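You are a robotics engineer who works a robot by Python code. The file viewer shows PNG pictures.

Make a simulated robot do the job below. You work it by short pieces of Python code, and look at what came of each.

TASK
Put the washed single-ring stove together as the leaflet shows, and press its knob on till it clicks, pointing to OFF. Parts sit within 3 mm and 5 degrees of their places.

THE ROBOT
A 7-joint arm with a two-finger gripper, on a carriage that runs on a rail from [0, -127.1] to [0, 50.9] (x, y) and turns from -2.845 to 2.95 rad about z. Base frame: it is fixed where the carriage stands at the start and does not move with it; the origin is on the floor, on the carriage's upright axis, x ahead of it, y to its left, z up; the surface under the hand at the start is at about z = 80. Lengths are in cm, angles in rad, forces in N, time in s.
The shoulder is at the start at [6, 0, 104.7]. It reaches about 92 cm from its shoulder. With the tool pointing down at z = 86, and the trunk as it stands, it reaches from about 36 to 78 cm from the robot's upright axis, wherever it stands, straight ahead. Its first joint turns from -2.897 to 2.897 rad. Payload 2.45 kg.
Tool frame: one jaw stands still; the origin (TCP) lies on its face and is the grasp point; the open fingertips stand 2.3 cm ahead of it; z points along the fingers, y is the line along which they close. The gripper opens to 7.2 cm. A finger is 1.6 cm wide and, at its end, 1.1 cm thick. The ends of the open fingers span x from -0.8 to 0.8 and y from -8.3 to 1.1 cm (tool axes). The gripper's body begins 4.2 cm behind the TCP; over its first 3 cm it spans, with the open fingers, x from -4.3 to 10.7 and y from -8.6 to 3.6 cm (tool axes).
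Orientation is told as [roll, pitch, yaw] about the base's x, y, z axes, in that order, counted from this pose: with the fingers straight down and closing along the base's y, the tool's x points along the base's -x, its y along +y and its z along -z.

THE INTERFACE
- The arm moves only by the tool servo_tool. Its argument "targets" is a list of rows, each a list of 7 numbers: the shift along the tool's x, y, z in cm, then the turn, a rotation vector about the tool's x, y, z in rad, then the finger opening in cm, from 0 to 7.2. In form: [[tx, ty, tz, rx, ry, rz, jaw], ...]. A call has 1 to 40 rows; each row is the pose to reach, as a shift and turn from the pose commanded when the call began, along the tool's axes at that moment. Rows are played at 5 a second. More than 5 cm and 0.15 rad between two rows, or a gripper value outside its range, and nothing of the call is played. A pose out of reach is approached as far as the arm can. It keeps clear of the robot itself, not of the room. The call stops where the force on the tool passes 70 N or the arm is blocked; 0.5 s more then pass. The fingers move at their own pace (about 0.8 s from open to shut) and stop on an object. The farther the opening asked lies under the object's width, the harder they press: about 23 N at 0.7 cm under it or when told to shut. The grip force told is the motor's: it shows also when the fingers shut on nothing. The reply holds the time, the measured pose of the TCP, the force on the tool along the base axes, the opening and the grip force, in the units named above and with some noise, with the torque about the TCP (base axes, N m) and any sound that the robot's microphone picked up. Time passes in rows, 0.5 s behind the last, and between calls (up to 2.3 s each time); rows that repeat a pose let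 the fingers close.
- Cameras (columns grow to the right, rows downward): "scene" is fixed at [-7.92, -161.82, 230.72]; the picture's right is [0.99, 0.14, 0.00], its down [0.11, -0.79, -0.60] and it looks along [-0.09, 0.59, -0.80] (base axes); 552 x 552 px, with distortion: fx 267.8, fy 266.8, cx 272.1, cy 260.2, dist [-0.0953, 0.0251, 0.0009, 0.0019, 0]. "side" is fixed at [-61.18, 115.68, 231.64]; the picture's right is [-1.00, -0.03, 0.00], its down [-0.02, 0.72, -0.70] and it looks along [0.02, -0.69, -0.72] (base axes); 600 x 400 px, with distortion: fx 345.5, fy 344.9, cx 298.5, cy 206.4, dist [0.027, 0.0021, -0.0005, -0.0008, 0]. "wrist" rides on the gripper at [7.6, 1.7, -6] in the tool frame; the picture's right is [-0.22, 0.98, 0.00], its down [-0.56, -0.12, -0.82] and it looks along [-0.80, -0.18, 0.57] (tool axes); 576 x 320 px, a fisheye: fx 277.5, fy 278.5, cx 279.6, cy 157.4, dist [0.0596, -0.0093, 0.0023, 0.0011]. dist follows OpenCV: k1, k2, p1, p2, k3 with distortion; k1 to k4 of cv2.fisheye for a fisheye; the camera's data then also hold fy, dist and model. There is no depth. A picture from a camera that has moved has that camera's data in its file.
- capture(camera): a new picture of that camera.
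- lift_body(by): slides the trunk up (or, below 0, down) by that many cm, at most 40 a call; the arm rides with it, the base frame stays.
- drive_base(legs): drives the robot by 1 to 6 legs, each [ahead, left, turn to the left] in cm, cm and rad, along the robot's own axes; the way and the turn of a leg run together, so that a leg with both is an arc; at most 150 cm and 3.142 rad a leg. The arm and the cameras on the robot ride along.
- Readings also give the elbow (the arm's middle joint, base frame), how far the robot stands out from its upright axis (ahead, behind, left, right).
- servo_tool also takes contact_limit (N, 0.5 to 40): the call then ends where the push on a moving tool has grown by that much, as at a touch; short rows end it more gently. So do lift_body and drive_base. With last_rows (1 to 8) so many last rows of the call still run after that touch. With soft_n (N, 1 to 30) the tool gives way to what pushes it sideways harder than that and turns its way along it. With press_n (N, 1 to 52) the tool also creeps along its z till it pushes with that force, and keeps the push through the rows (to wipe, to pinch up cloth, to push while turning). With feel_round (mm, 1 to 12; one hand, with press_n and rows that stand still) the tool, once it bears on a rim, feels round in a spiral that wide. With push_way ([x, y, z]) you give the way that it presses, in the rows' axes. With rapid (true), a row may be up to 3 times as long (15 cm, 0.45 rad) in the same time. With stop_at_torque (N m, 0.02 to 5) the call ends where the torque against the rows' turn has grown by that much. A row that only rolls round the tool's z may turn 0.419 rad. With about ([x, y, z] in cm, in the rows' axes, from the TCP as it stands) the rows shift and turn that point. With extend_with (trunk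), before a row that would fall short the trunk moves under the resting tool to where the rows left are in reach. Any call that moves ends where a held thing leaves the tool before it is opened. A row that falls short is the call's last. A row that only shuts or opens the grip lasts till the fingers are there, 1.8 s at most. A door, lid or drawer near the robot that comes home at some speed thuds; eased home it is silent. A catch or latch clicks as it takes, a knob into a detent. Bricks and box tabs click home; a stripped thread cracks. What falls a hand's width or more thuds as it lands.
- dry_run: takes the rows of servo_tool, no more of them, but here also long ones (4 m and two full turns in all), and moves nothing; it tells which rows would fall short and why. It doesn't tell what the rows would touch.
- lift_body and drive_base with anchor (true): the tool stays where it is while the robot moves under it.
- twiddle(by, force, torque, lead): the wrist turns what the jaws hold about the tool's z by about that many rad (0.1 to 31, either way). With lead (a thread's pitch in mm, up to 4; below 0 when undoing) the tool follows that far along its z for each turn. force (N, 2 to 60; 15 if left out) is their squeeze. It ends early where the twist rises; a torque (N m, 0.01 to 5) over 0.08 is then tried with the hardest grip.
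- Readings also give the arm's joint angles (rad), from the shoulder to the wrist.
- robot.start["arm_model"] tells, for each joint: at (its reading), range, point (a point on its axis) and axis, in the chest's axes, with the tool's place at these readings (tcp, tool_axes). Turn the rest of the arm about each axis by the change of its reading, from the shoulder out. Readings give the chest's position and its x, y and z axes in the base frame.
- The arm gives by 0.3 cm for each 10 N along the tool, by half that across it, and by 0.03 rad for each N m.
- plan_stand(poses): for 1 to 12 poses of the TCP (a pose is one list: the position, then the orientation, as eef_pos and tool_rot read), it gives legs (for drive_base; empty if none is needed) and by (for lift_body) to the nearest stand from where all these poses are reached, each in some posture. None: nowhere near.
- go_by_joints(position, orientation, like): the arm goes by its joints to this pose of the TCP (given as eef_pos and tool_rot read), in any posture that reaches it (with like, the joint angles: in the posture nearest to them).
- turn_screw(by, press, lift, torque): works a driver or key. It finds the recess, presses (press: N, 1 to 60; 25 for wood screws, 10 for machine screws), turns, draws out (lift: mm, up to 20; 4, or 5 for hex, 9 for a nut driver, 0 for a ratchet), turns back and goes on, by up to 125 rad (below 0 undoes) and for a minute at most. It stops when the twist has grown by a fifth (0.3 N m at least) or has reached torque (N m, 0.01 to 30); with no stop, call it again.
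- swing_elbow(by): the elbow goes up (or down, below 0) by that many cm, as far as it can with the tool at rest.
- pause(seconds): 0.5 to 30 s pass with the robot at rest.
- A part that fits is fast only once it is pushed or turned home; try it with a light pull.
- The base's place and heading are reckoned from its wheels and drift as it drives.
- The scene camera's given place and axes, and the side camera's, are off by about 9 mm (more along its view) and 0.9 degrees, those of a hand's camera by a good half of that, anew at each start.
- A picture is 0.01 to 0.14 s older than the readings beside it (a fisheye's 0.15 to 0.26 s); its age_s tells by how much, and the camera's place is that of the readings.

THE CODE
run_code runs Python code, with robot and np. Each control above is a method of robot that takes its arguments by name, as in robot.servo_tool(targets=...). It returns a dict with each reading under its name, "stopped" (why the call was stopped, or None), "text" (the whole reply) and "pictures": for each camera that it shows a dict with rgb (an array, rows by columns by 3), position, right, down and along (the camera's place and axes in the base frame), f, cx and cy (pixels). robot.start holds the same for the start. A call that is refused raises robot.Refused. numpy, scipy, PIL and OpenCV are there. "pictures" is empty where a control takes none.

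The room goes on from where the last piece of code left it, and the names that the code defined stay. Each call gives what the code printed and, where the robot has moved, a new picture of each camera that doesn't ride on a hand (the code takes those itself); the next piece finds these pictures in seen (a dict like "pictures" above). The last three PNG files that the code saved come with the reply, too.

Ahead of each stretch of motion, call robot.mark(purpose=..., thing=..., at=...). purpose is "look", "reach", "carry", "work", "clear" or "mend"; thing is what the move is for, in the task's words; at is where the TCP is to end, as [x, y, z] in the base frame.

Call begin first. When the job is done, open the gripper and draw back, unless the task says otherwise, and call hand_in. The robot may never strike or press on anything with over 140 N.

Request:
begin()

```text
The code runs in /workdir/runs/start0.
time_s: 0.0
eef_pos: [39.37, -21.52, 117.36]
tool_rot: [0.0, -0.001, 0.0]
ft_force: [0.1, 0.3, -0.5]
moment: [0.02, 0.03, -0.03]
width: 7.19
grasp_force: 0.2
joint angles: [0.524, 0.112, -0.054, 1.857, -0.387, 1.388, -0.972]
elbow: [13.22, -4.26, 144.76]
trunk travel left (down, up): [-53.0, 6.0]
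robot x, y, heading: [0.19, -0.11, -0.002]
stands out: [45.8, 22.8, 71.9, 148.1]
chest position: [0.09, -0.07, 104.8]
chest axes: [[1.0, 0.0, 0.0], [0.0, 1.0, 0.0], [0.0, 0.0, 1.0]]
at 0 s; pictures: scene, side
```

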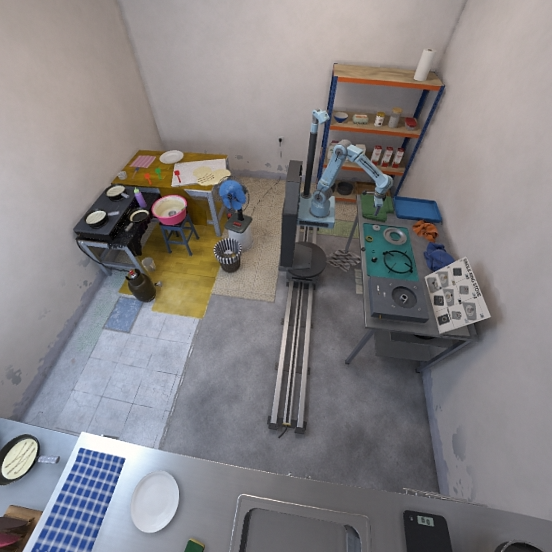

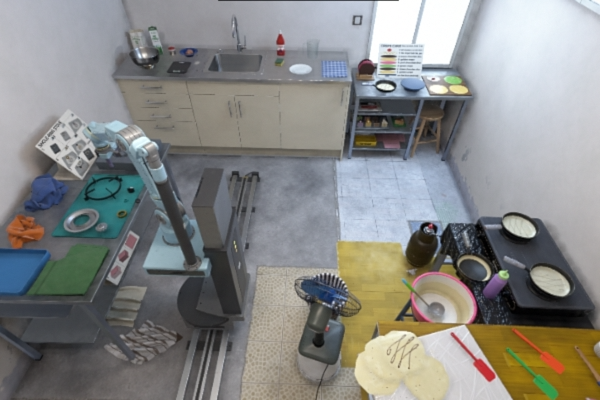

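```python
import cv2
from PIL import Image
print(robot.start.keys())
print(robot.start['arm_model'])
for k,p in robot.start['pictures'].items():
    print(k,{a:(b if a!='rgb' else b.shape) for a,b in p.items()})
def crop(p,box,s,name):
    im=Image.fromarray(p['rgb'] if isinstance(p,dict) else p).crop(box)
    im=im.resize((int(im.width*s),int(im.height*s)),Image.BICUBIC); im.save(name)
crop(robot.start['pictures']['scene'],(340,180,510,350),6,'a.png')
crop(robot.start['pictures']['side'],(0,90,180,310),5,'b.png')
w=robot.capture(camera='wrist')
print(w.keys()); print(w['text'])
p=w['pictures']['wrist']
print({a:(b if a!='rgb' else b.shape) for a,b in p.items()})
crop(p,(0,0,576,320),2,'c.png')
```

```text
dict_keys(['stopped', 'text', 'time_s', 'eef_pos', 'tool_rot', 'ft_force', 'moment', 'width', 'grasp_force', 'joint angles', 'elbow', 'trunk travel left (down, up)', 'robot x, y, heading', 'stands out', 'chest position', 'chest axes', 'pictures', 'arm_model'])
{'at': [0.52308, 0.11135, -0.05376, 1.85738, -0.38746, 1.38666, -0.97285], 'range': [[-2.86234, 2.86234], [-1.46608, 2.05949], [-2.56563, 2.56563], [0.03491, 2.56563], [-2.86234, 2.86234], [-2.86234, 2.86234], [-3.00197, 3.00197]], 'point': [[6.0, 0.0, -16.84], [6.0, 0.0, 0.0], [7.17, -0.67, 12.1], [13.09, -4.33, 39.91], [22.35, -10.35, 39.42], [39.36, -21.47, 30.89], [39.36, -21.47, 23.89]], 'axis': [[0.0, 0.0, -1.0], [0.4996, 0.8663, 0.0], [0.0962, -0.0555, 0.9938], [0.5451, 0.8384, -0.006], [0.7717, -0.5045, -0.3874], [0.7157, 0.4874, -0.5001], [0.0001, 0.0, -1.0]], 'slides': [False, False, False, False, False, False, False], 'tcp': [39.36, -21.47, 12.73], 'tool_axes': [[-1.0, 0.0001, -0.0001], [0.0001, 1.0, 0.0], [0.0001, 0.0, -1.0]]}
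scene {'position': array([  -7.92, -161.82,  230.72]), 'right': array([0.9897, 0.1429, 0.    ]), 'down': array([ 0.1143, -0.7915, -0.6004]), 'along': array([-0.0858,  0.5942, -0.7997]), 'f': 267.8, 'cx': 272.1, 'cy': 260.2, 'fy': 266.8, 'dist': array([-0.0953,  0.0251,  0.0009,  0.0019,  0.    ]), 'model': 'radial', 'age_s': 0.095, 'rgb': (552, 552, 3)}
wrist {'position': array([ 31.66, -19.81, 123.37]), 'right': array([ 0.216 ,  0.9764, -0.0022]), 'down': array([ 0.5594, -0.122 ,  0.8198]), 'along': array([ 0.8002, -0.1783, -0.5726]), 'f': 277.5, 'cx': 279.6, 'cy': 157.4, 'fy': 278.5, 'dist': array([ 0.0596, -0.0093,  0.0023,  0.0011]), 'model': 'fisheye', 'age_s': 0.233, 'rgb': (320, 576, 3)}
side {'position': array([-61.18, 115.68, 231.64]), 'right': array([-0.9995, -0.032 ,  0.    ]), 'down': array([-0.023 ,  0.7186, -0.6951]), 'along': array([ 0.0222, -0.6947, -0.719 ]), 'f': 345.5, 'cx': 298.5, 'cy': 206.4, 'fy': 344.9, 'dist': array([ 0.027 ,  0.0021, -0.0005, -0.0008,  0.    ]), 'model': 'radial', 'age_s': 0.093, 'rgb': (400, 600, 3)}
dict_keys(['stopped', 'text', 'taken', 'pictures'])
taken
{'position': array([ 31.66, -19.81, 123.37]), 'right': array([ 0.216 ,  0.9764, -0.0022]), 'down': array([ 0.5594, -0.122 ,  0.8198]), 'along': array([ 0.8002, -0.1783, -0.5726]), 'f': 277.5, 'cx': 279.6, 'cy': 157.4, 'fy': 278.5, 'dist': array([ 0.0596, -0.0093,  0.0023,  0.0011]), 'model': 'fisheye', 'age_s': 0.233, 'rgb': (320, 576, 3)}
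at 0 s; pictures: a.png, b.png, c.png
```

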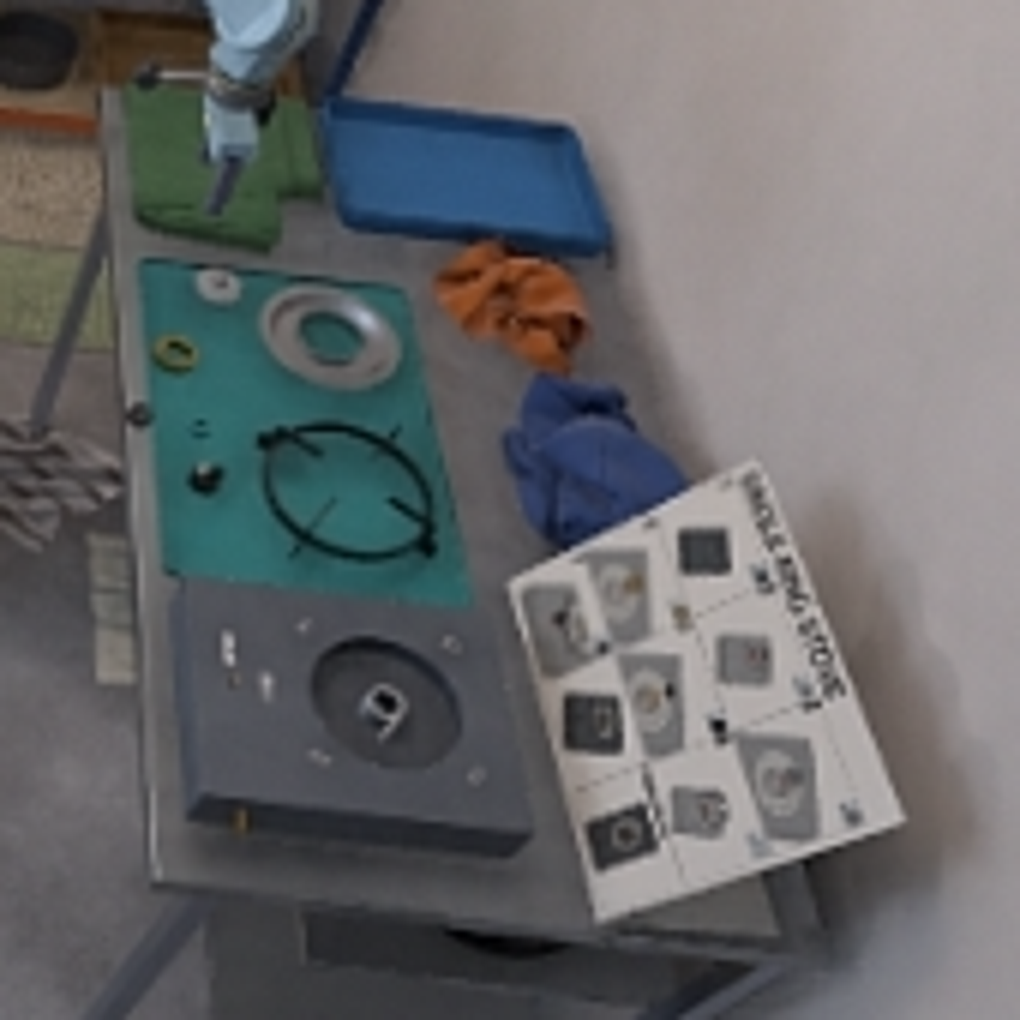

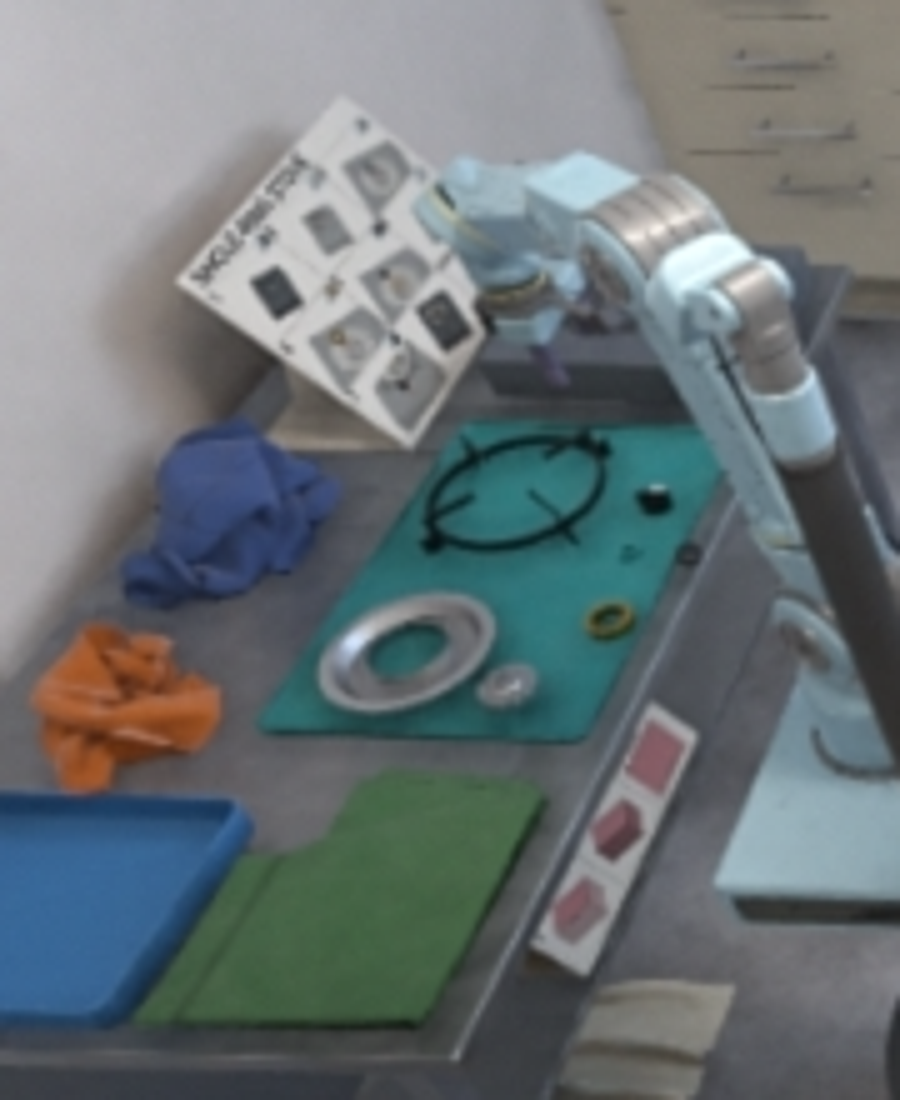

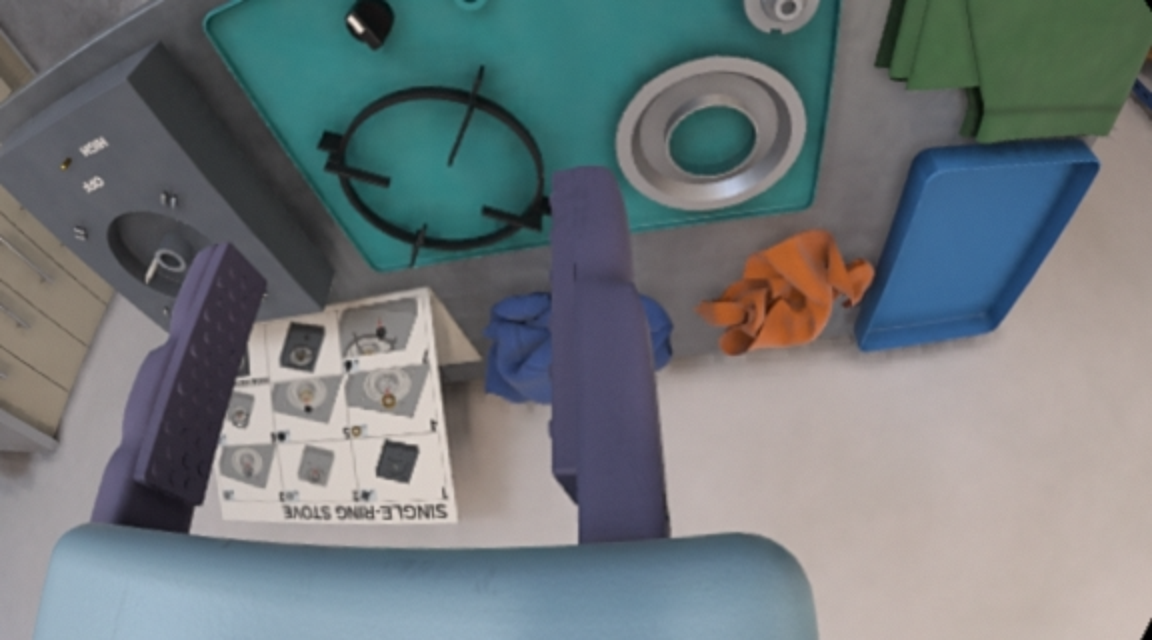

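```python
from scipy.spatial.transform import Rotation as Rot
def Kof(p): return np.array([[p['f'],0,p['cx']],[0,p['fy'],p['cy']],[0,0,1.]])
def Rof(p): return np.array([p['right'],p['down'],p['along']],float)
def proj(p,P):
    P=np.asarray(P,float); sh=P.shape[:-1]
    C=(P.reshape(-1,3)-p['position'])@Rof(p).T
    d=p['dist']
    if p['model']=='fisheye':
        r=np.hypot(C[:,0],C[:,1])+1e-12; th=np.arctan2(r,C[:,2])
        td=th*(1+d[0]*th**2+d[1]*th**4+d[2]*th**6+d[3]*th**8)
        x=C[:,0]/r*td; y=C[:,1]/r*td
    else:
        a=C[:,0]/C[:,2]; b=C[:,1]/C[:,2]; r2=a*a+b*b
        k=1+d[0]*r2+d[1]*r2**2+d[4]*r2**3
        x=a*k+2*d[2]*a*b+d[3]*(r2+2*a*a); y=b*k+d[2]*(r2+2*b*b)+2*d[3]*a*b
    return np.stack([x*p['f']+p['cx'],y*p['fy']+p['cy']],-1).reshape(*sh,2)
def ray(p,uv):
    uv=np.asarray(uv,float).reshape(-1,2)
    if p['model']=='fisheye':
        x=(uv[:,0]-p['cx'])/p['f']; y=(uv[:,1]-p['cy'])/p['fy']; td=np.hypot(x,y)+1e-12; th=td.copy(); d=p['dist']
        for _ in range(20):
            f=th*(1+d[0]*th**2+d[1]*th**4+d[2]*th**6+d[3]*th**8)-td
            th-=f/(1+3*d[0]*th**2+5*d[1]*th**4+7*d[2]*th**6+9*d[3]*th**8)
        C=np.stack([x/td*np.sin(th),y/td*np.sin(th),np.cos(th)],-1)
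    else:
        n=cv2.undistortPoints(uv.reshape(-1,1,2),Kof(p),np.array(p['dist'])).reshape(-1,2)
        C=np.c_[n,np.ones(len(n))]; C/=np.linalg.norm(C,axis=1)[:,None]
    return C@Rof(p)
def onz(p,uv,z):
    r=ray(p,uv); t=(z-p['position'][2])/r[:,2]
    return (p['position']+r*t[:,None]).squeeze()
def tri(obs):
    A=np.zeros((3,3)); b=np.zeros(3)
    for p,uv in obs:
        r=ray(p,uv)[0]; M=np.eye(3)-np.outer(r,r); A+=M; b+=M@p['position']
    X=np.linalg.solve(A,b)
    return X,[np.round(proj(p,X)-uv,1) for p,uv in obs]
def ortho(p,x0,x1,y0,y1,z,s,name=None,grid=5):
    # picture: up = +x, left = +y
    xs=x1-(np.arange(int((x1-x0)*s))+.5)/s; ys=y1-(np.arange(int((y1-y0)*s))+.5)/s
    X,Y=np.meshgrid(xs,ys,indexing='ij'); uv=proj(p,np.stack([X,Y,np.full_like(X,z)],-1)).astype(np.float32)
    im=cv2.remap(p['rgb'],uv[...,0],uv[...,1],cv2.INTER_CUBIC)
    if grid:
        for x in np.arange(np.ceil(x0/grid)*grid,x1,grid):
            r=int((x1-x)*s); cv2.line(im,(0,r),(12,r),(255,255,0),1); cv2.putText(im,'%g'%x,(14,r+4),0,.4,(255,255,0),1)
            for y in np.arange(np.ceil(y0/grid)*grid,y1,grid): cv2.circle(im,(int((y1-y)*s),r),1,(255,255,0),-1)
        for y in np.arange(np.ceil(y0/grid)*grid,y1,grid):
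            c=int((y1-y)*s); cv2.line(im,(c,0),(c,12),(255,255,0),1); cv2.putText(im,'%g'%y,(c-12,24),0,.4,(255,255,0),1)
    if name: Image.fromarray(im).save(name)
    return im
def cap(cam='wrist',n=6):
    ps=[robot.capture(camera=cam)['pictures'][cam] for _ in range(n)]
    q=dict(ps[-1]); q['rgb']=np.clip(np.mean([a['rgb'].astype(float) for a in ps],0)+.5,0,255).astype(np.uint8)
    for k in ['position','right','down','along']: q[k]=np.mean([a[k] for a in ps],0)
    return q
np.set_printoptions(precision=3,suppress=True)
S0=cap('scene',8); D0=cap('side',8); W0=cap('wrist',8)
sc=lambda u,v:np.array([340+u/6-.5,180+v/6-.5]); sd=lambda u,v:np.array([u/5-.5,90+v/5-.5]); wr=lambda u,v:np.array([u/2-.5,v/2-.5])
for n,o in dict(bowl=[(S0,sc(331,335)),(D0,sd(406,652)),(W0,wr(711,133))],knob=[(S0,sc(205,478)),(D0,sd(655,498)),(W0,wr(370,22))],brass=[(S0,sc(176,353)),(D0,sd(609,619))],base=[(S0,sc(218,286)),(D0,sd(507,686)),(W0,wr(782,5))],cap=[(S0,sc(139,413)),(D0,sd(689,553))],leafTL=[(S0,sc(755,460)),(D0,sd(176,283)),(W0,wr(457,523))],leafBL=[(S0,sc(507,585)),(D0,sd(411,447)),(W0,wr(429,288))],leafTR=[(S0,sc(905,820)),(D0,sd(342,95)),(W0,wr(222,520))]).items():
    print(n,*tri(o))
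ortho(S0,20,100,-90,20,80.5,9,'a.png');ortho(W0,20,100,-90,20,80.5,9,'b.png');ortho(D0,20,100,-90,20,80.5,9,'c.png')
```

```text
bowl [ 65.807 -13.184  81.674] [array([ 0.6, -0.8]), array([3.3, 1.6]), array([-1.6,  6.9])]
knob [ 47.474 -39.397  82.067] [array([ 0.9, -0.8]), array([2.3, 1.4]), array([-2.2,  5.5])]
brass [ 45.963 -19.81   81.842] [array([ 1.3, -0.4]), array([1.9, 0.4])]
base [51.798 -7.622 83.163] [array([ 1.1, -1.2]), array([2.5, 1.1]), array([-3.8,  2.8])]
cap [ 40.524 -30.762  82.09 ] [array([ 1.3, -0.4]), array([1.7, 0.3])]
leafTL [ 97.591 -48.138 106.55 ] [array([ 2.8, -1.3]), array([3.4, 1.9]), array([-0.8,  0.7])]
leafBL [ 82.594 -48.889  80.7  ] [array([ 1.7, -0.8]), array([2.6, 1.7]), array([-1.5,  2.5])]
leafTR [ 98.565 -89.537 107.219] [array([ 2.6, -0.5]), array([2.5, 1.7]), array([-0.1,  1.5])]
at 0 s; pictures: a.png, b.png, c.png
```

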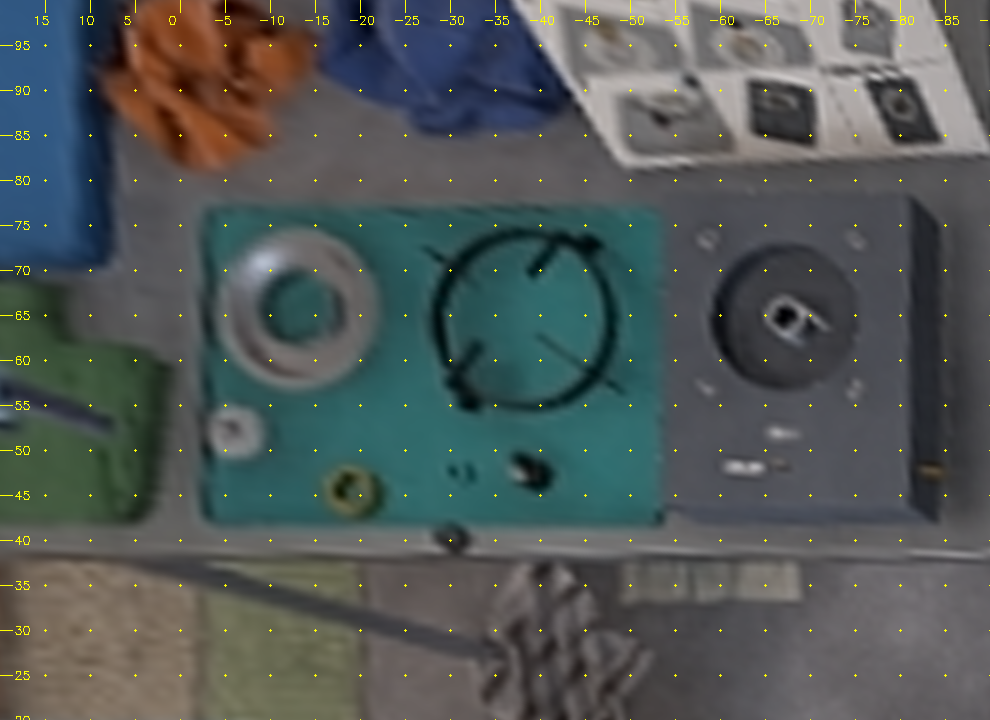

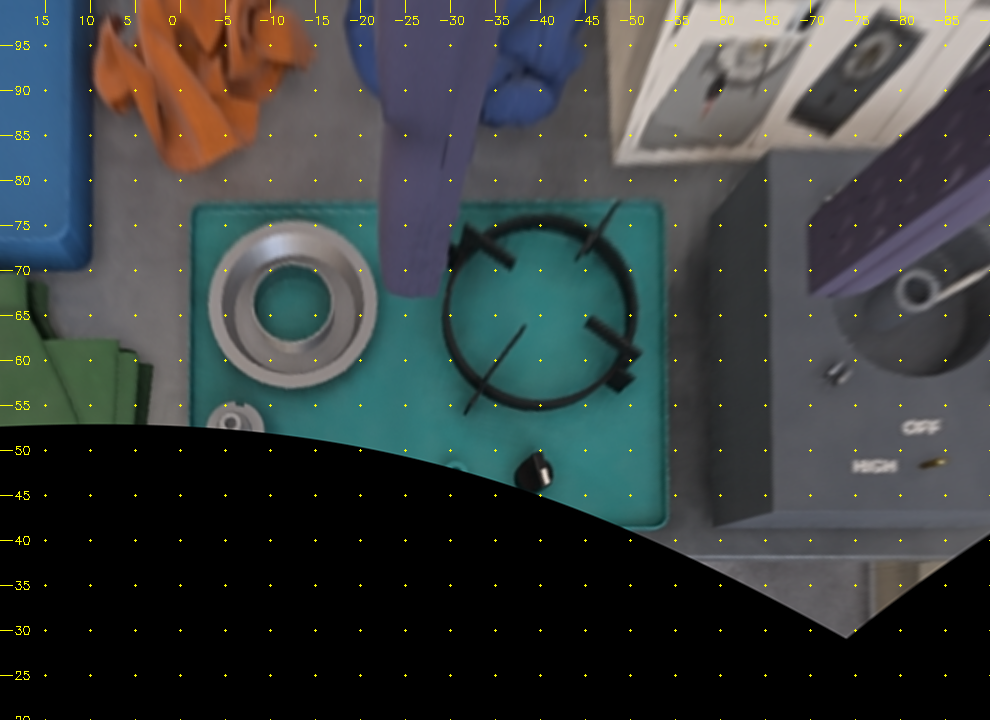

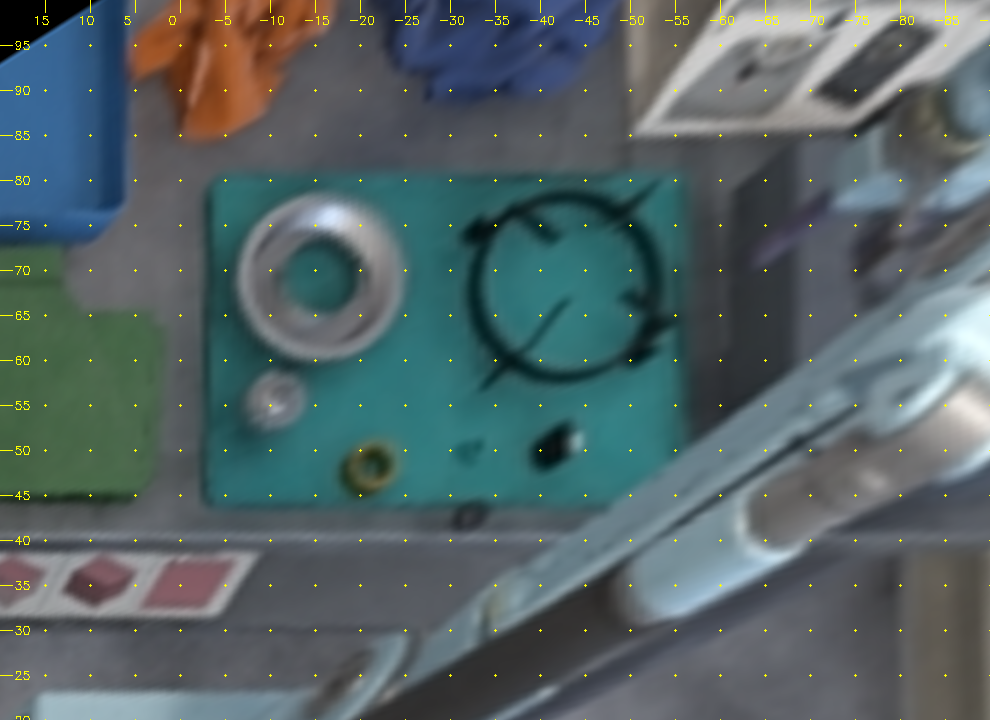

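```python
def plane(p,O,U,V,w,h,s,name=None):
    a=(np.arange(int(w*s))+.5)/s; b=(np.arange(int(h*s))+.5)/s
    P=np.array(O)+b[:,None,None]*np.array(V)+a[None,:,None]*np.array(U)
    uv=proj(p,P).astype(np.float32); im=cv2.remap(p['rgb'],uv[...,0],uv[...,1],cv2.INTER_LANCZOS4)
    if name: Image.fromarray(im).save(name)
    return im
LU=np.array([0,-1,0.]); LV=np.array([-.5,0,-.866]); LO=np.array([98,-48.3,106.8])-2*LU-2*LV
plane(S0,LO,LU,LV,46,35,24,'a.png');plane(W0,LO,LU,LV,46,35,24,'b.png')
crop(S0,(355,215,425,275),14,'c.png')
```

```text
at 0 s; pictures: a.png, b.png, c.png
```

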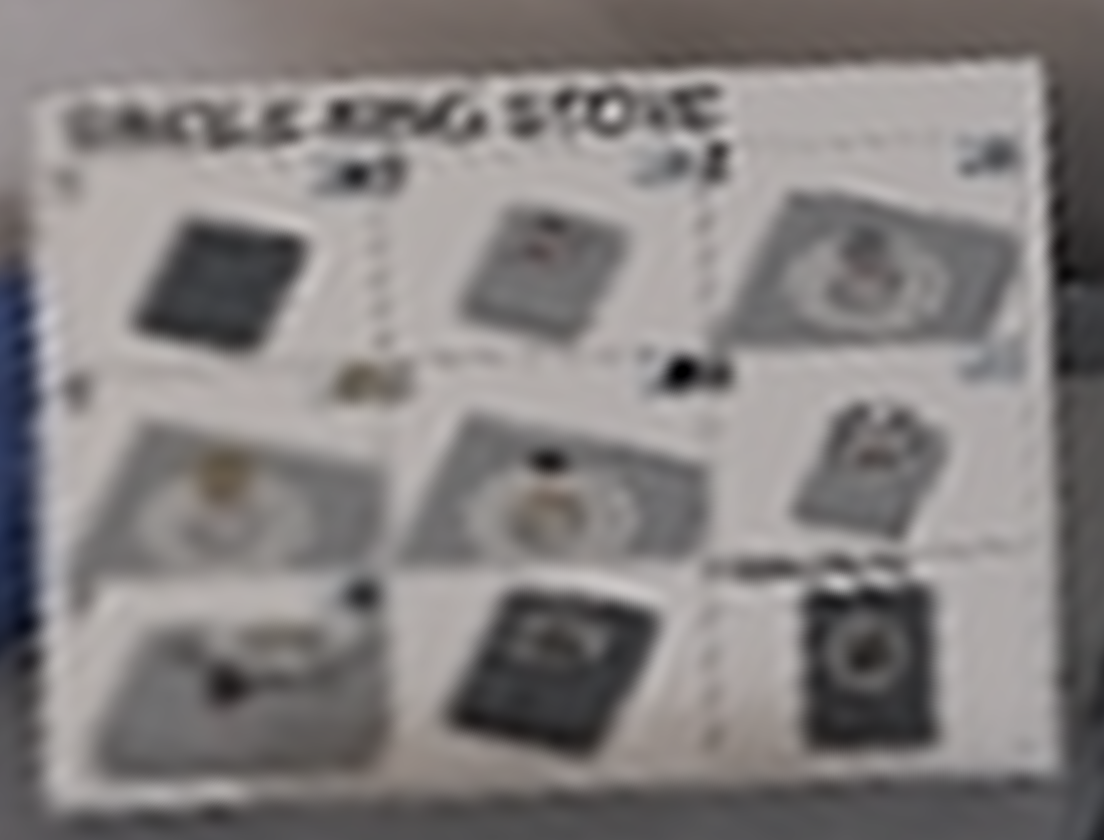

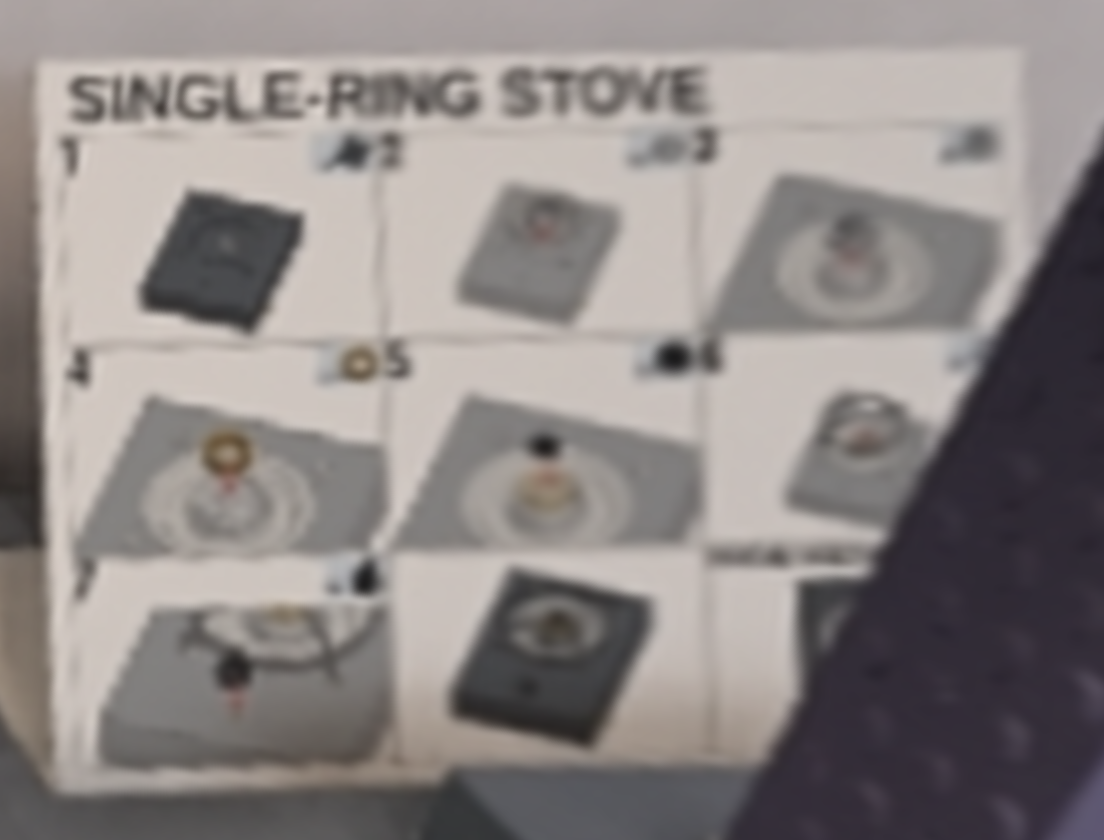

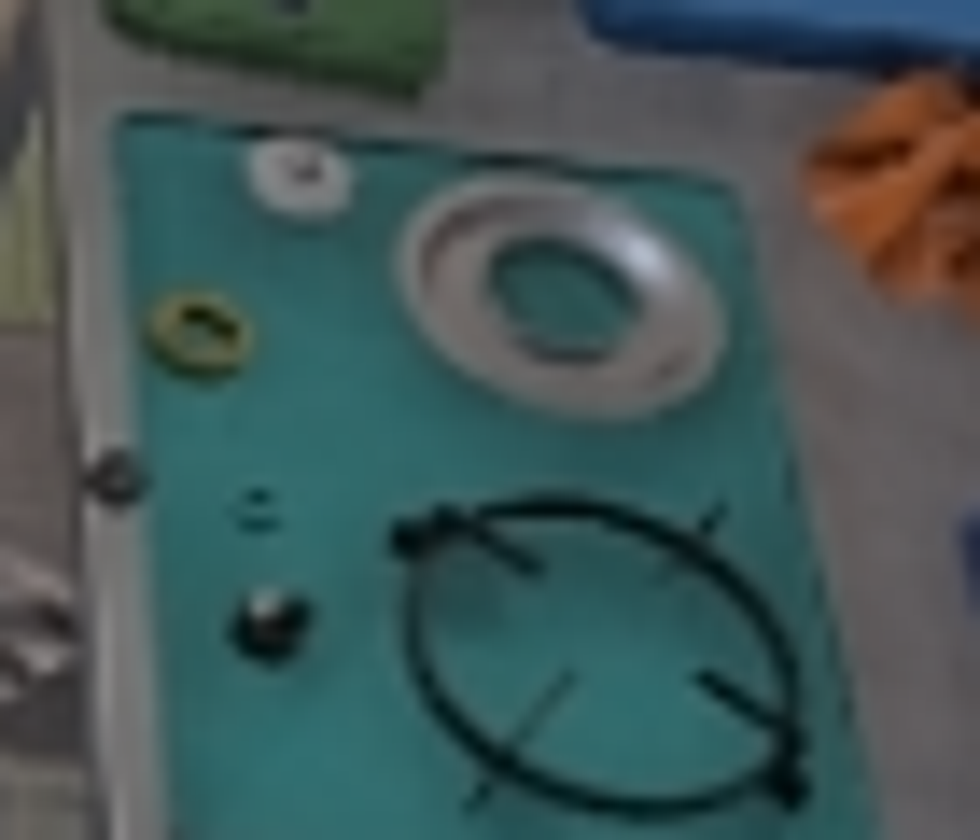

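```python
R0=np.diag([-1.,1,-1])
def Rtool(rpy): return Rot.from_euler('xyz',rpy).as_matrix()@R0
def rpy_of(R): return Rot.from_matrix(R@R0.T).as_euler('xyz')
print(robot.plan_stand(poses=[[61,-13,84,0,0,0],[65,-72,100,0,0,0],[65,-72,90,0,0,0],[40,-30,83,0,0,0],[52,-7,84,0,0,0]])['text'])
VIEWS={}
def show(r):
    print({k:r.get(k) for k in ['stopped','time_s','eef_pos','tool_rot','ft_force','moment','width','grasp_force','joint angles']})
    for l in r['text'].split('\n'):
        if not any(l.startswith(k) for k in ['time_s','eef_pos','tool_rot','ft_force','moment','width','grasp_force','joint angles','elbow','trunk travel','robot x','stands out','chest']): print('  >',l)
robot.mark(purpose='reach',thing='stand between the stove and its parts',at=[39.4,-65.5,117.4])
r=robot.drive_base(legs=[[0,-44,0]]); print(r['text'])
W1=cap(); VIEWS['W1']=W1
crop(W1['rgb'][::-1,::-1],(0,0,576,320),2,'a.png')
plane(W1,LO,LU,LV,46,35,24,'b.png')
```

```text
legs: [[0.0, -45.0, 0.0]]
by: 0.0
time_s: 2.9
eef_pos: [39.23, -65.21, 117.4]
tool_rot: [-0.001, 0.0, -0.003]
ft_force: [0.1, -0.7, -0.2]
moment: [-0.02, -0.02, -0.02]
width: 7.19
grasp_force: 0.0
joint angles: [0.524, 0.112, -0.054, 1.857, -0.387, 1.388, -0.972]
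elbow: [12.94, -48.21, 144.42]
trunk travel left (down, up): [-53.0, 6.0]
robot x, y, heading: [0.06, -43.69, 0.0]
stands out: [45.8, 22.8, 115.6, 104.5]
chest position: [-0.06, -43.65, 104.68]
chest axes: [[1.0, -0.003, 0.0], [0.003, 1.0, 0.0001], [0.0, -0.0001, 1.0]]
at 3 s; pictures: scene, side, a.png, b.png
```

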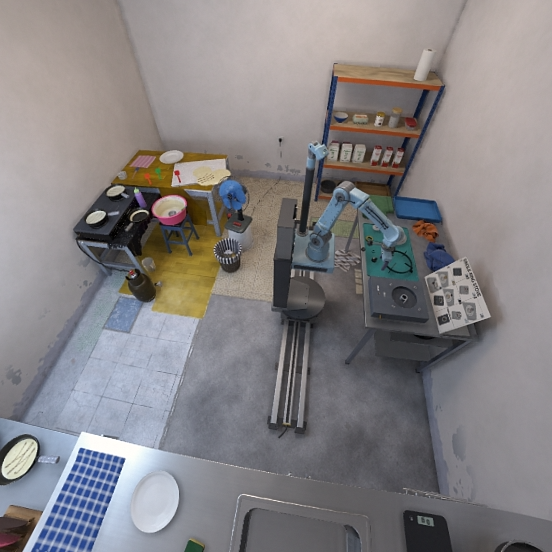

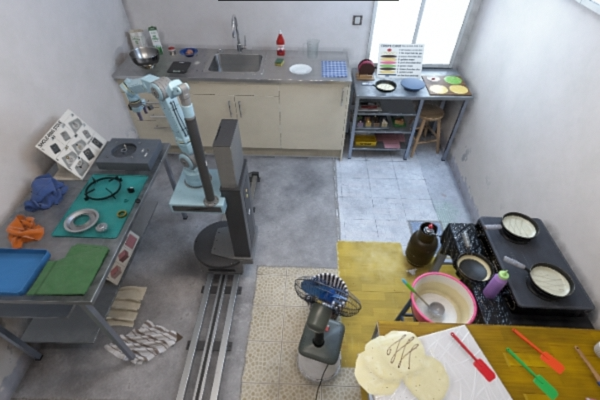

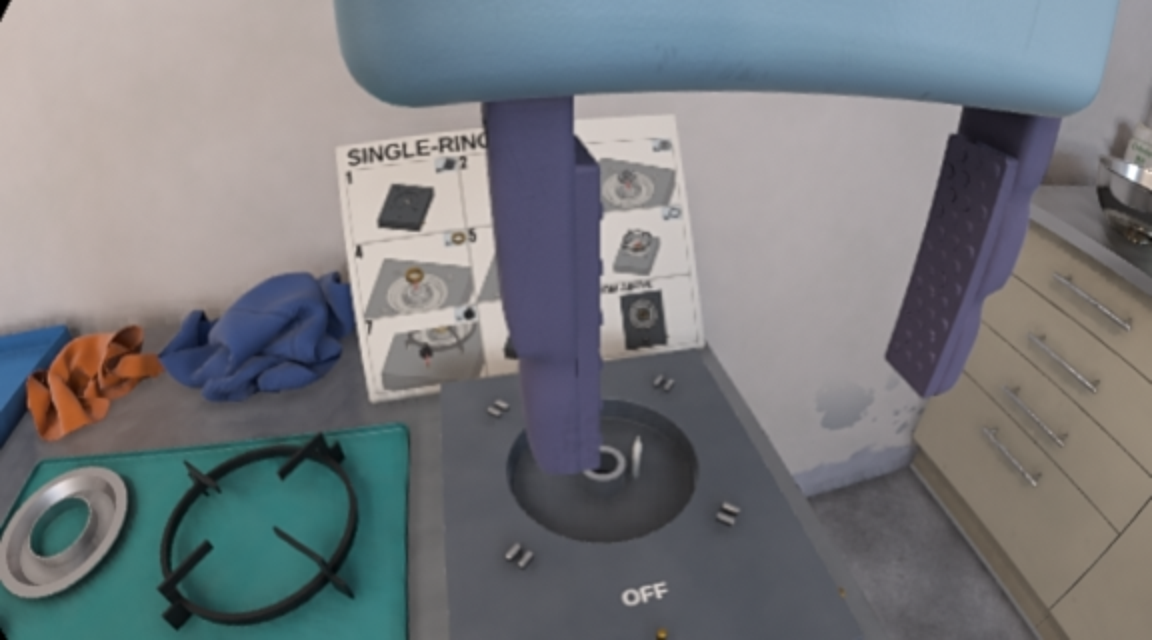

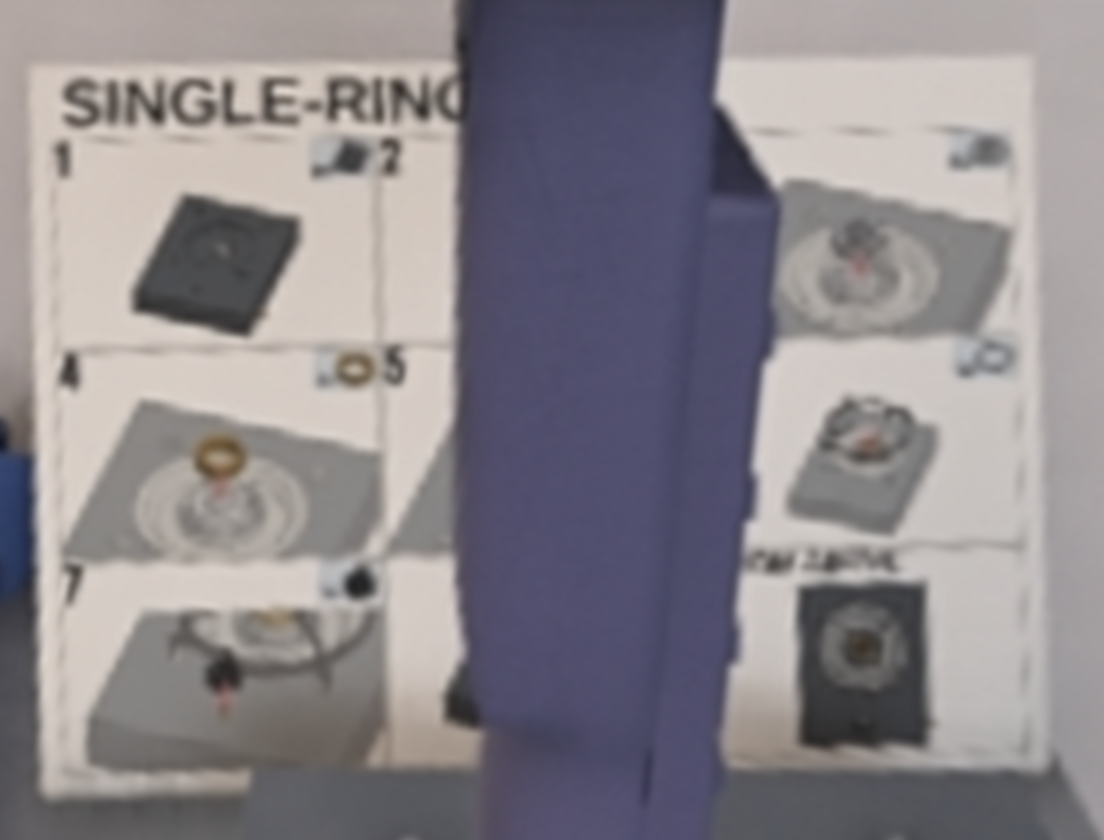

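```python
from scipy.spatial.transform import Slerp
from scipy.interpolate import CubicSpline, PchipInterpolator
ST={'r':r}
CAMT=np.array([7.6,1.7,-6.])
def cur(): 
    r=ST['r']; return np.array(r['eef_pos'],float),Rtool(r['tool_rot'])
def rows_for(wps,v=3.5,w=0.125,ease=True):
    # wps: list of (pos, rpy or R, jaw); smooth path from the present pose
    p0,Ra=cur(); j0=ST.get('jaw',7.2)
    P=[p0];Rs=[Ra];J=[j0]
    for p,R,j in wps:
        P.append(np.array(p,float)); R=np.array(R,float); Rs.append(R if R.shape==(3,3) else Rtool(R)); J.append(J[-1] if j is None else j)
    T=[0]
    for i in range(1,len(P)):
        a=Rot.from_matrix(Rs[i-1].T@Rs[i]).magnitude()
        T.append(T[-1]+max(np.linalg.norm(P[i]-P[i-1])/v,a/w,0.3))
    T=np.array(T); sp=PchipInterpolator(T,np.array(P)); sl=Slerp(T,Rot.from_matrix(Rs))
    n=max(1,int(np.ceil(T[-1])))+(2 if ease else 0)
    while True:
        wt=np.ones(n)
        if ease and n>=3:
            wt[0]=.45; wt[-1]=.3
            if n>=5: wt[1]=.85; wt[-2]=.7
        ts=np.minimum(np.cumsum(wt)/wt.sum()*T[-1],T[-1])
        pp=sp(ts); RR=sl(ts).as_matrix()
        rv=np.array([Rot.from_matrix(Ra.T@x).as_rotvec() for x in RR])
        rows=np.c_[(pp-p0)@Ra,rv,np.interp(ts,T,J)]
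        d=np.diff(np.vstack([np.zeros(7),rows]),axis=0)
        if np.linalg.norm(d[:,:3],axis=1).max()<4.9 and np.linalg.norm(d[:,3:6],axis=1).max()<0.147: break
        n+=1
        if n>60: raise Exception('too long')
    return rows
def go(wps,v=3.5,w=0.125,ease=True,dry=False,extra=None,**kw):
    rows=rows_for(wps,v,w,ease)
    if extra is not None:
        rows=np.vstack([rows]+[np.r_[rows[-1,:6],j] for j in extra])
    if dry:
        print(len(rows),robot.dry_run(targets=rows.tolist())['text']); return
    r=robot.servo_tool(targets=rows.tolist(),**kw); ST['r']=r; ST['jaw']=rows[-1,6]; show(r); return r
def look(name,fn='a.png',s=2):
    p=cap(); p['tcp'],p['Rt']=cur(); p['width']=ST['r']['width']; VIEWS[name]=p
    if fn: crop(p['rgb'][::-1,::-1],(0,0,576,320),s,fn)
    return p
W0['tcp']=np.array(robot.start['eef_pos']);W0['Rt']=Rtool(robot.start['tool_rot']);VIEWS['W0']=W0
W1['tcp'],W1['Rt']=cur()
fl=lambda u,v,s=2:np.array([575-(u/s-.5),319-(v/s-.5)])
for n,o in dict(tube=[(W0,wr(170,260)),(W1,fl(602,463))],slotA=[(W0,wr(169,198)),(W1,fl(519,554))],slotB=[(W0,wr(79,233)),(W1,fl(728,513))],ign=[(W0,wr(145,283)),(W1,fl(639,435))],off=[(W0,wr(93,185)),(W1,fl(644,594))],spin=[(W0,wr(64,164)),(W1,fl(662,633))],bowl=[(W0,wr(711,133)),(W1,fl(64,532))],leafTL=[(W0,wr(457,523)),(W1,fl(336,147))],leafBL=[(W0,wr(429,288)),(W1,fl(371,402))],mat=[(W0,wr(376,272)),(W1,fl(408,424))]).items():
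    print(n,*tri(o))
go([([53,-62,102],[0,0,0],7.2)],dry=True)
go([([53,-62,102],[0,0,0],7.2),([70,-66,99],[0,0,0],7.2)],dry=True)
```

```text
tube [ 61.317 -71.127  87.889] [array([-0. , -0.1]), array([-0. ,  0.2])]
slotA [ 53.486 -63.197  88.425] [array([0.2, 0.7]), array([-0.2, -1. ])]
slotB [ 53.254 -78.985  88.794] [array([0.1, 0.2]), array([-0.1, -0.3])]
ign [ 61.414 -74.214  90.449] [array([-0. , -0.2]), array([-0. ,  0.3])]
off [ 48.741 -71.021  88.32 ] [array([-0.1, -0.2]), array([0.1, 0.4])]
spin [ 45.136 -71.149  89.135] [array([0.3, 0.6]), array([-0.2, -1. ])]
bowl [ 64.978 -12.708  80.983] [array([0.1, 0.9]), array([-0. , -0.8])]
leafTL [ 97.104 -47.727 106.405] [array([ 0. , -0.3]), array([-0. ,  0.4])]
leafBL [ 82.009 -48.284  80.324] [array([-0. , -0.4]), array([0. , 0.5])]
mat [ 76.674 -53.12   81.047] [array([-0. , -0.3]), array([0. , 0.4])]
8 every row is in reach
14 every row is in reach
at 3 s; pictures: scene, side
```

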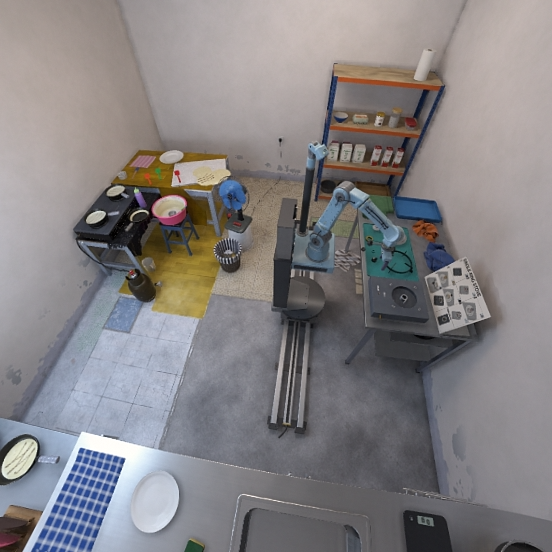

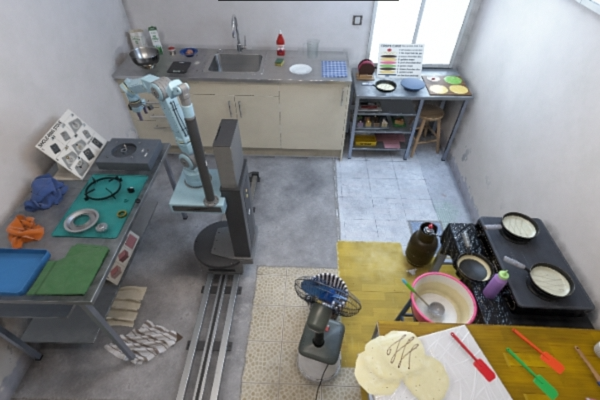

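```python
robot.mark(purpose='look',thing='stove top and leaflet',at=[45,-64,98.5])
go([([45,-64,98.5],[0,0,0],7.2)])
W2=look('W2')
ortho(W2,38,80,-88,-54,88.3,24,'b.png')
```

```text
{'stopped': None, 'time_s': 5.0, 'eef_pos': [45.05, -64.13, 98.35], 'tool_rot': [-0.001, 0.0, -0.003], 'ft_force': [0.6, -1.6, -0.9], 'moment': [0.0, -0.02, 0.0], 'width': 7.19, 'grasp_force': 0.1, 'joint angles': [0.454, 0.449, -0.028, 2.026, -0.182, 0.777, -0.698]}
  > joints allow a turn about the tool's z of: [5.934, -2.967]
at 5 s; pictures: scene, side, a.png, b.png
```

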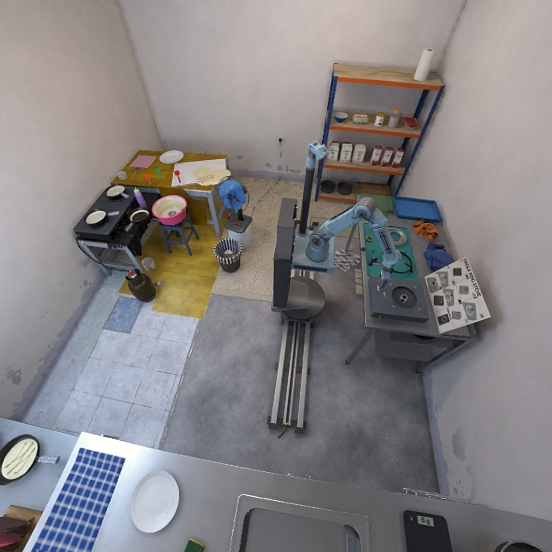

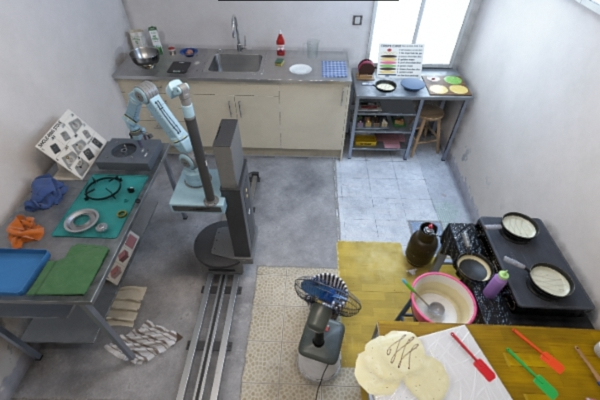

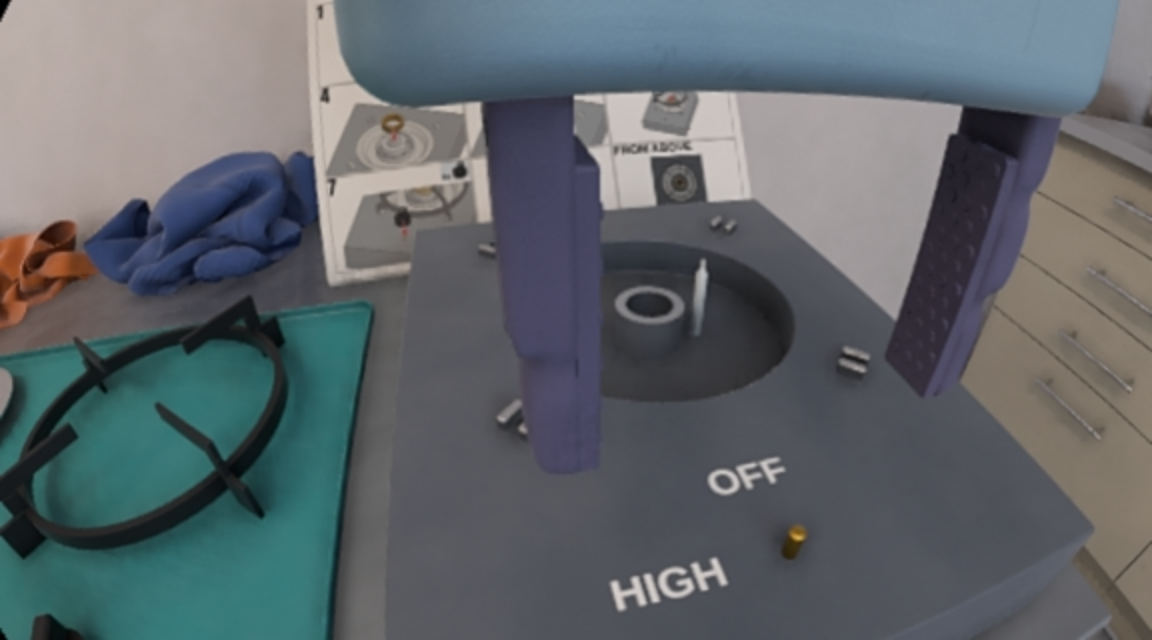

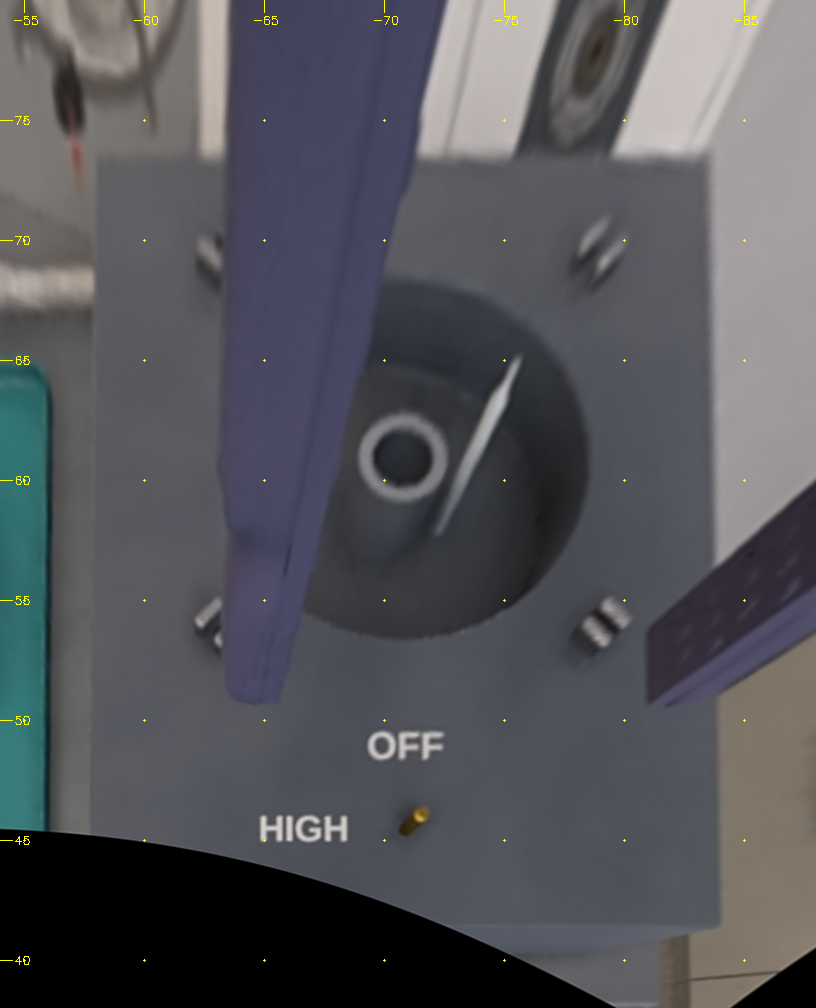

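```python
robot.mark(purpose='look',thing='leaflet',at=[73,-65,101])
go([([73,-65,101],[0,-0.2,0],7.2)],dry=True)
go([([73,-65,101],[0,-0.2,0],7.2)])
W3=look('W3')
LO=np.array([97.1,-47.8,106.4])-1*LU-1*LV
plane(W3,LO,LU,LV,44,32,32,'b.png');
```

```text
11 every row is in reach
{'stopped': None, 'time_s': 7.7, 'eef_pos': [72.98, -64.88, 101.29], 'tool_rot': [0.004, -0.194, 0.005], 'ft_force': [-0.1, -0.7, 0.2], 'moment': [0.01, 0.03, 0.0], 'width': 7.19, 'grasp_force': 0.1, 'joint angles': [0.319, 0.937, 0.0, 0.956, -0.272, 1.255, -0.705]}
  > joints allow a turn about the tool's z of: [4.363, -2.618]
at 8 s; pictures: scene, side, a.png, b.png
```

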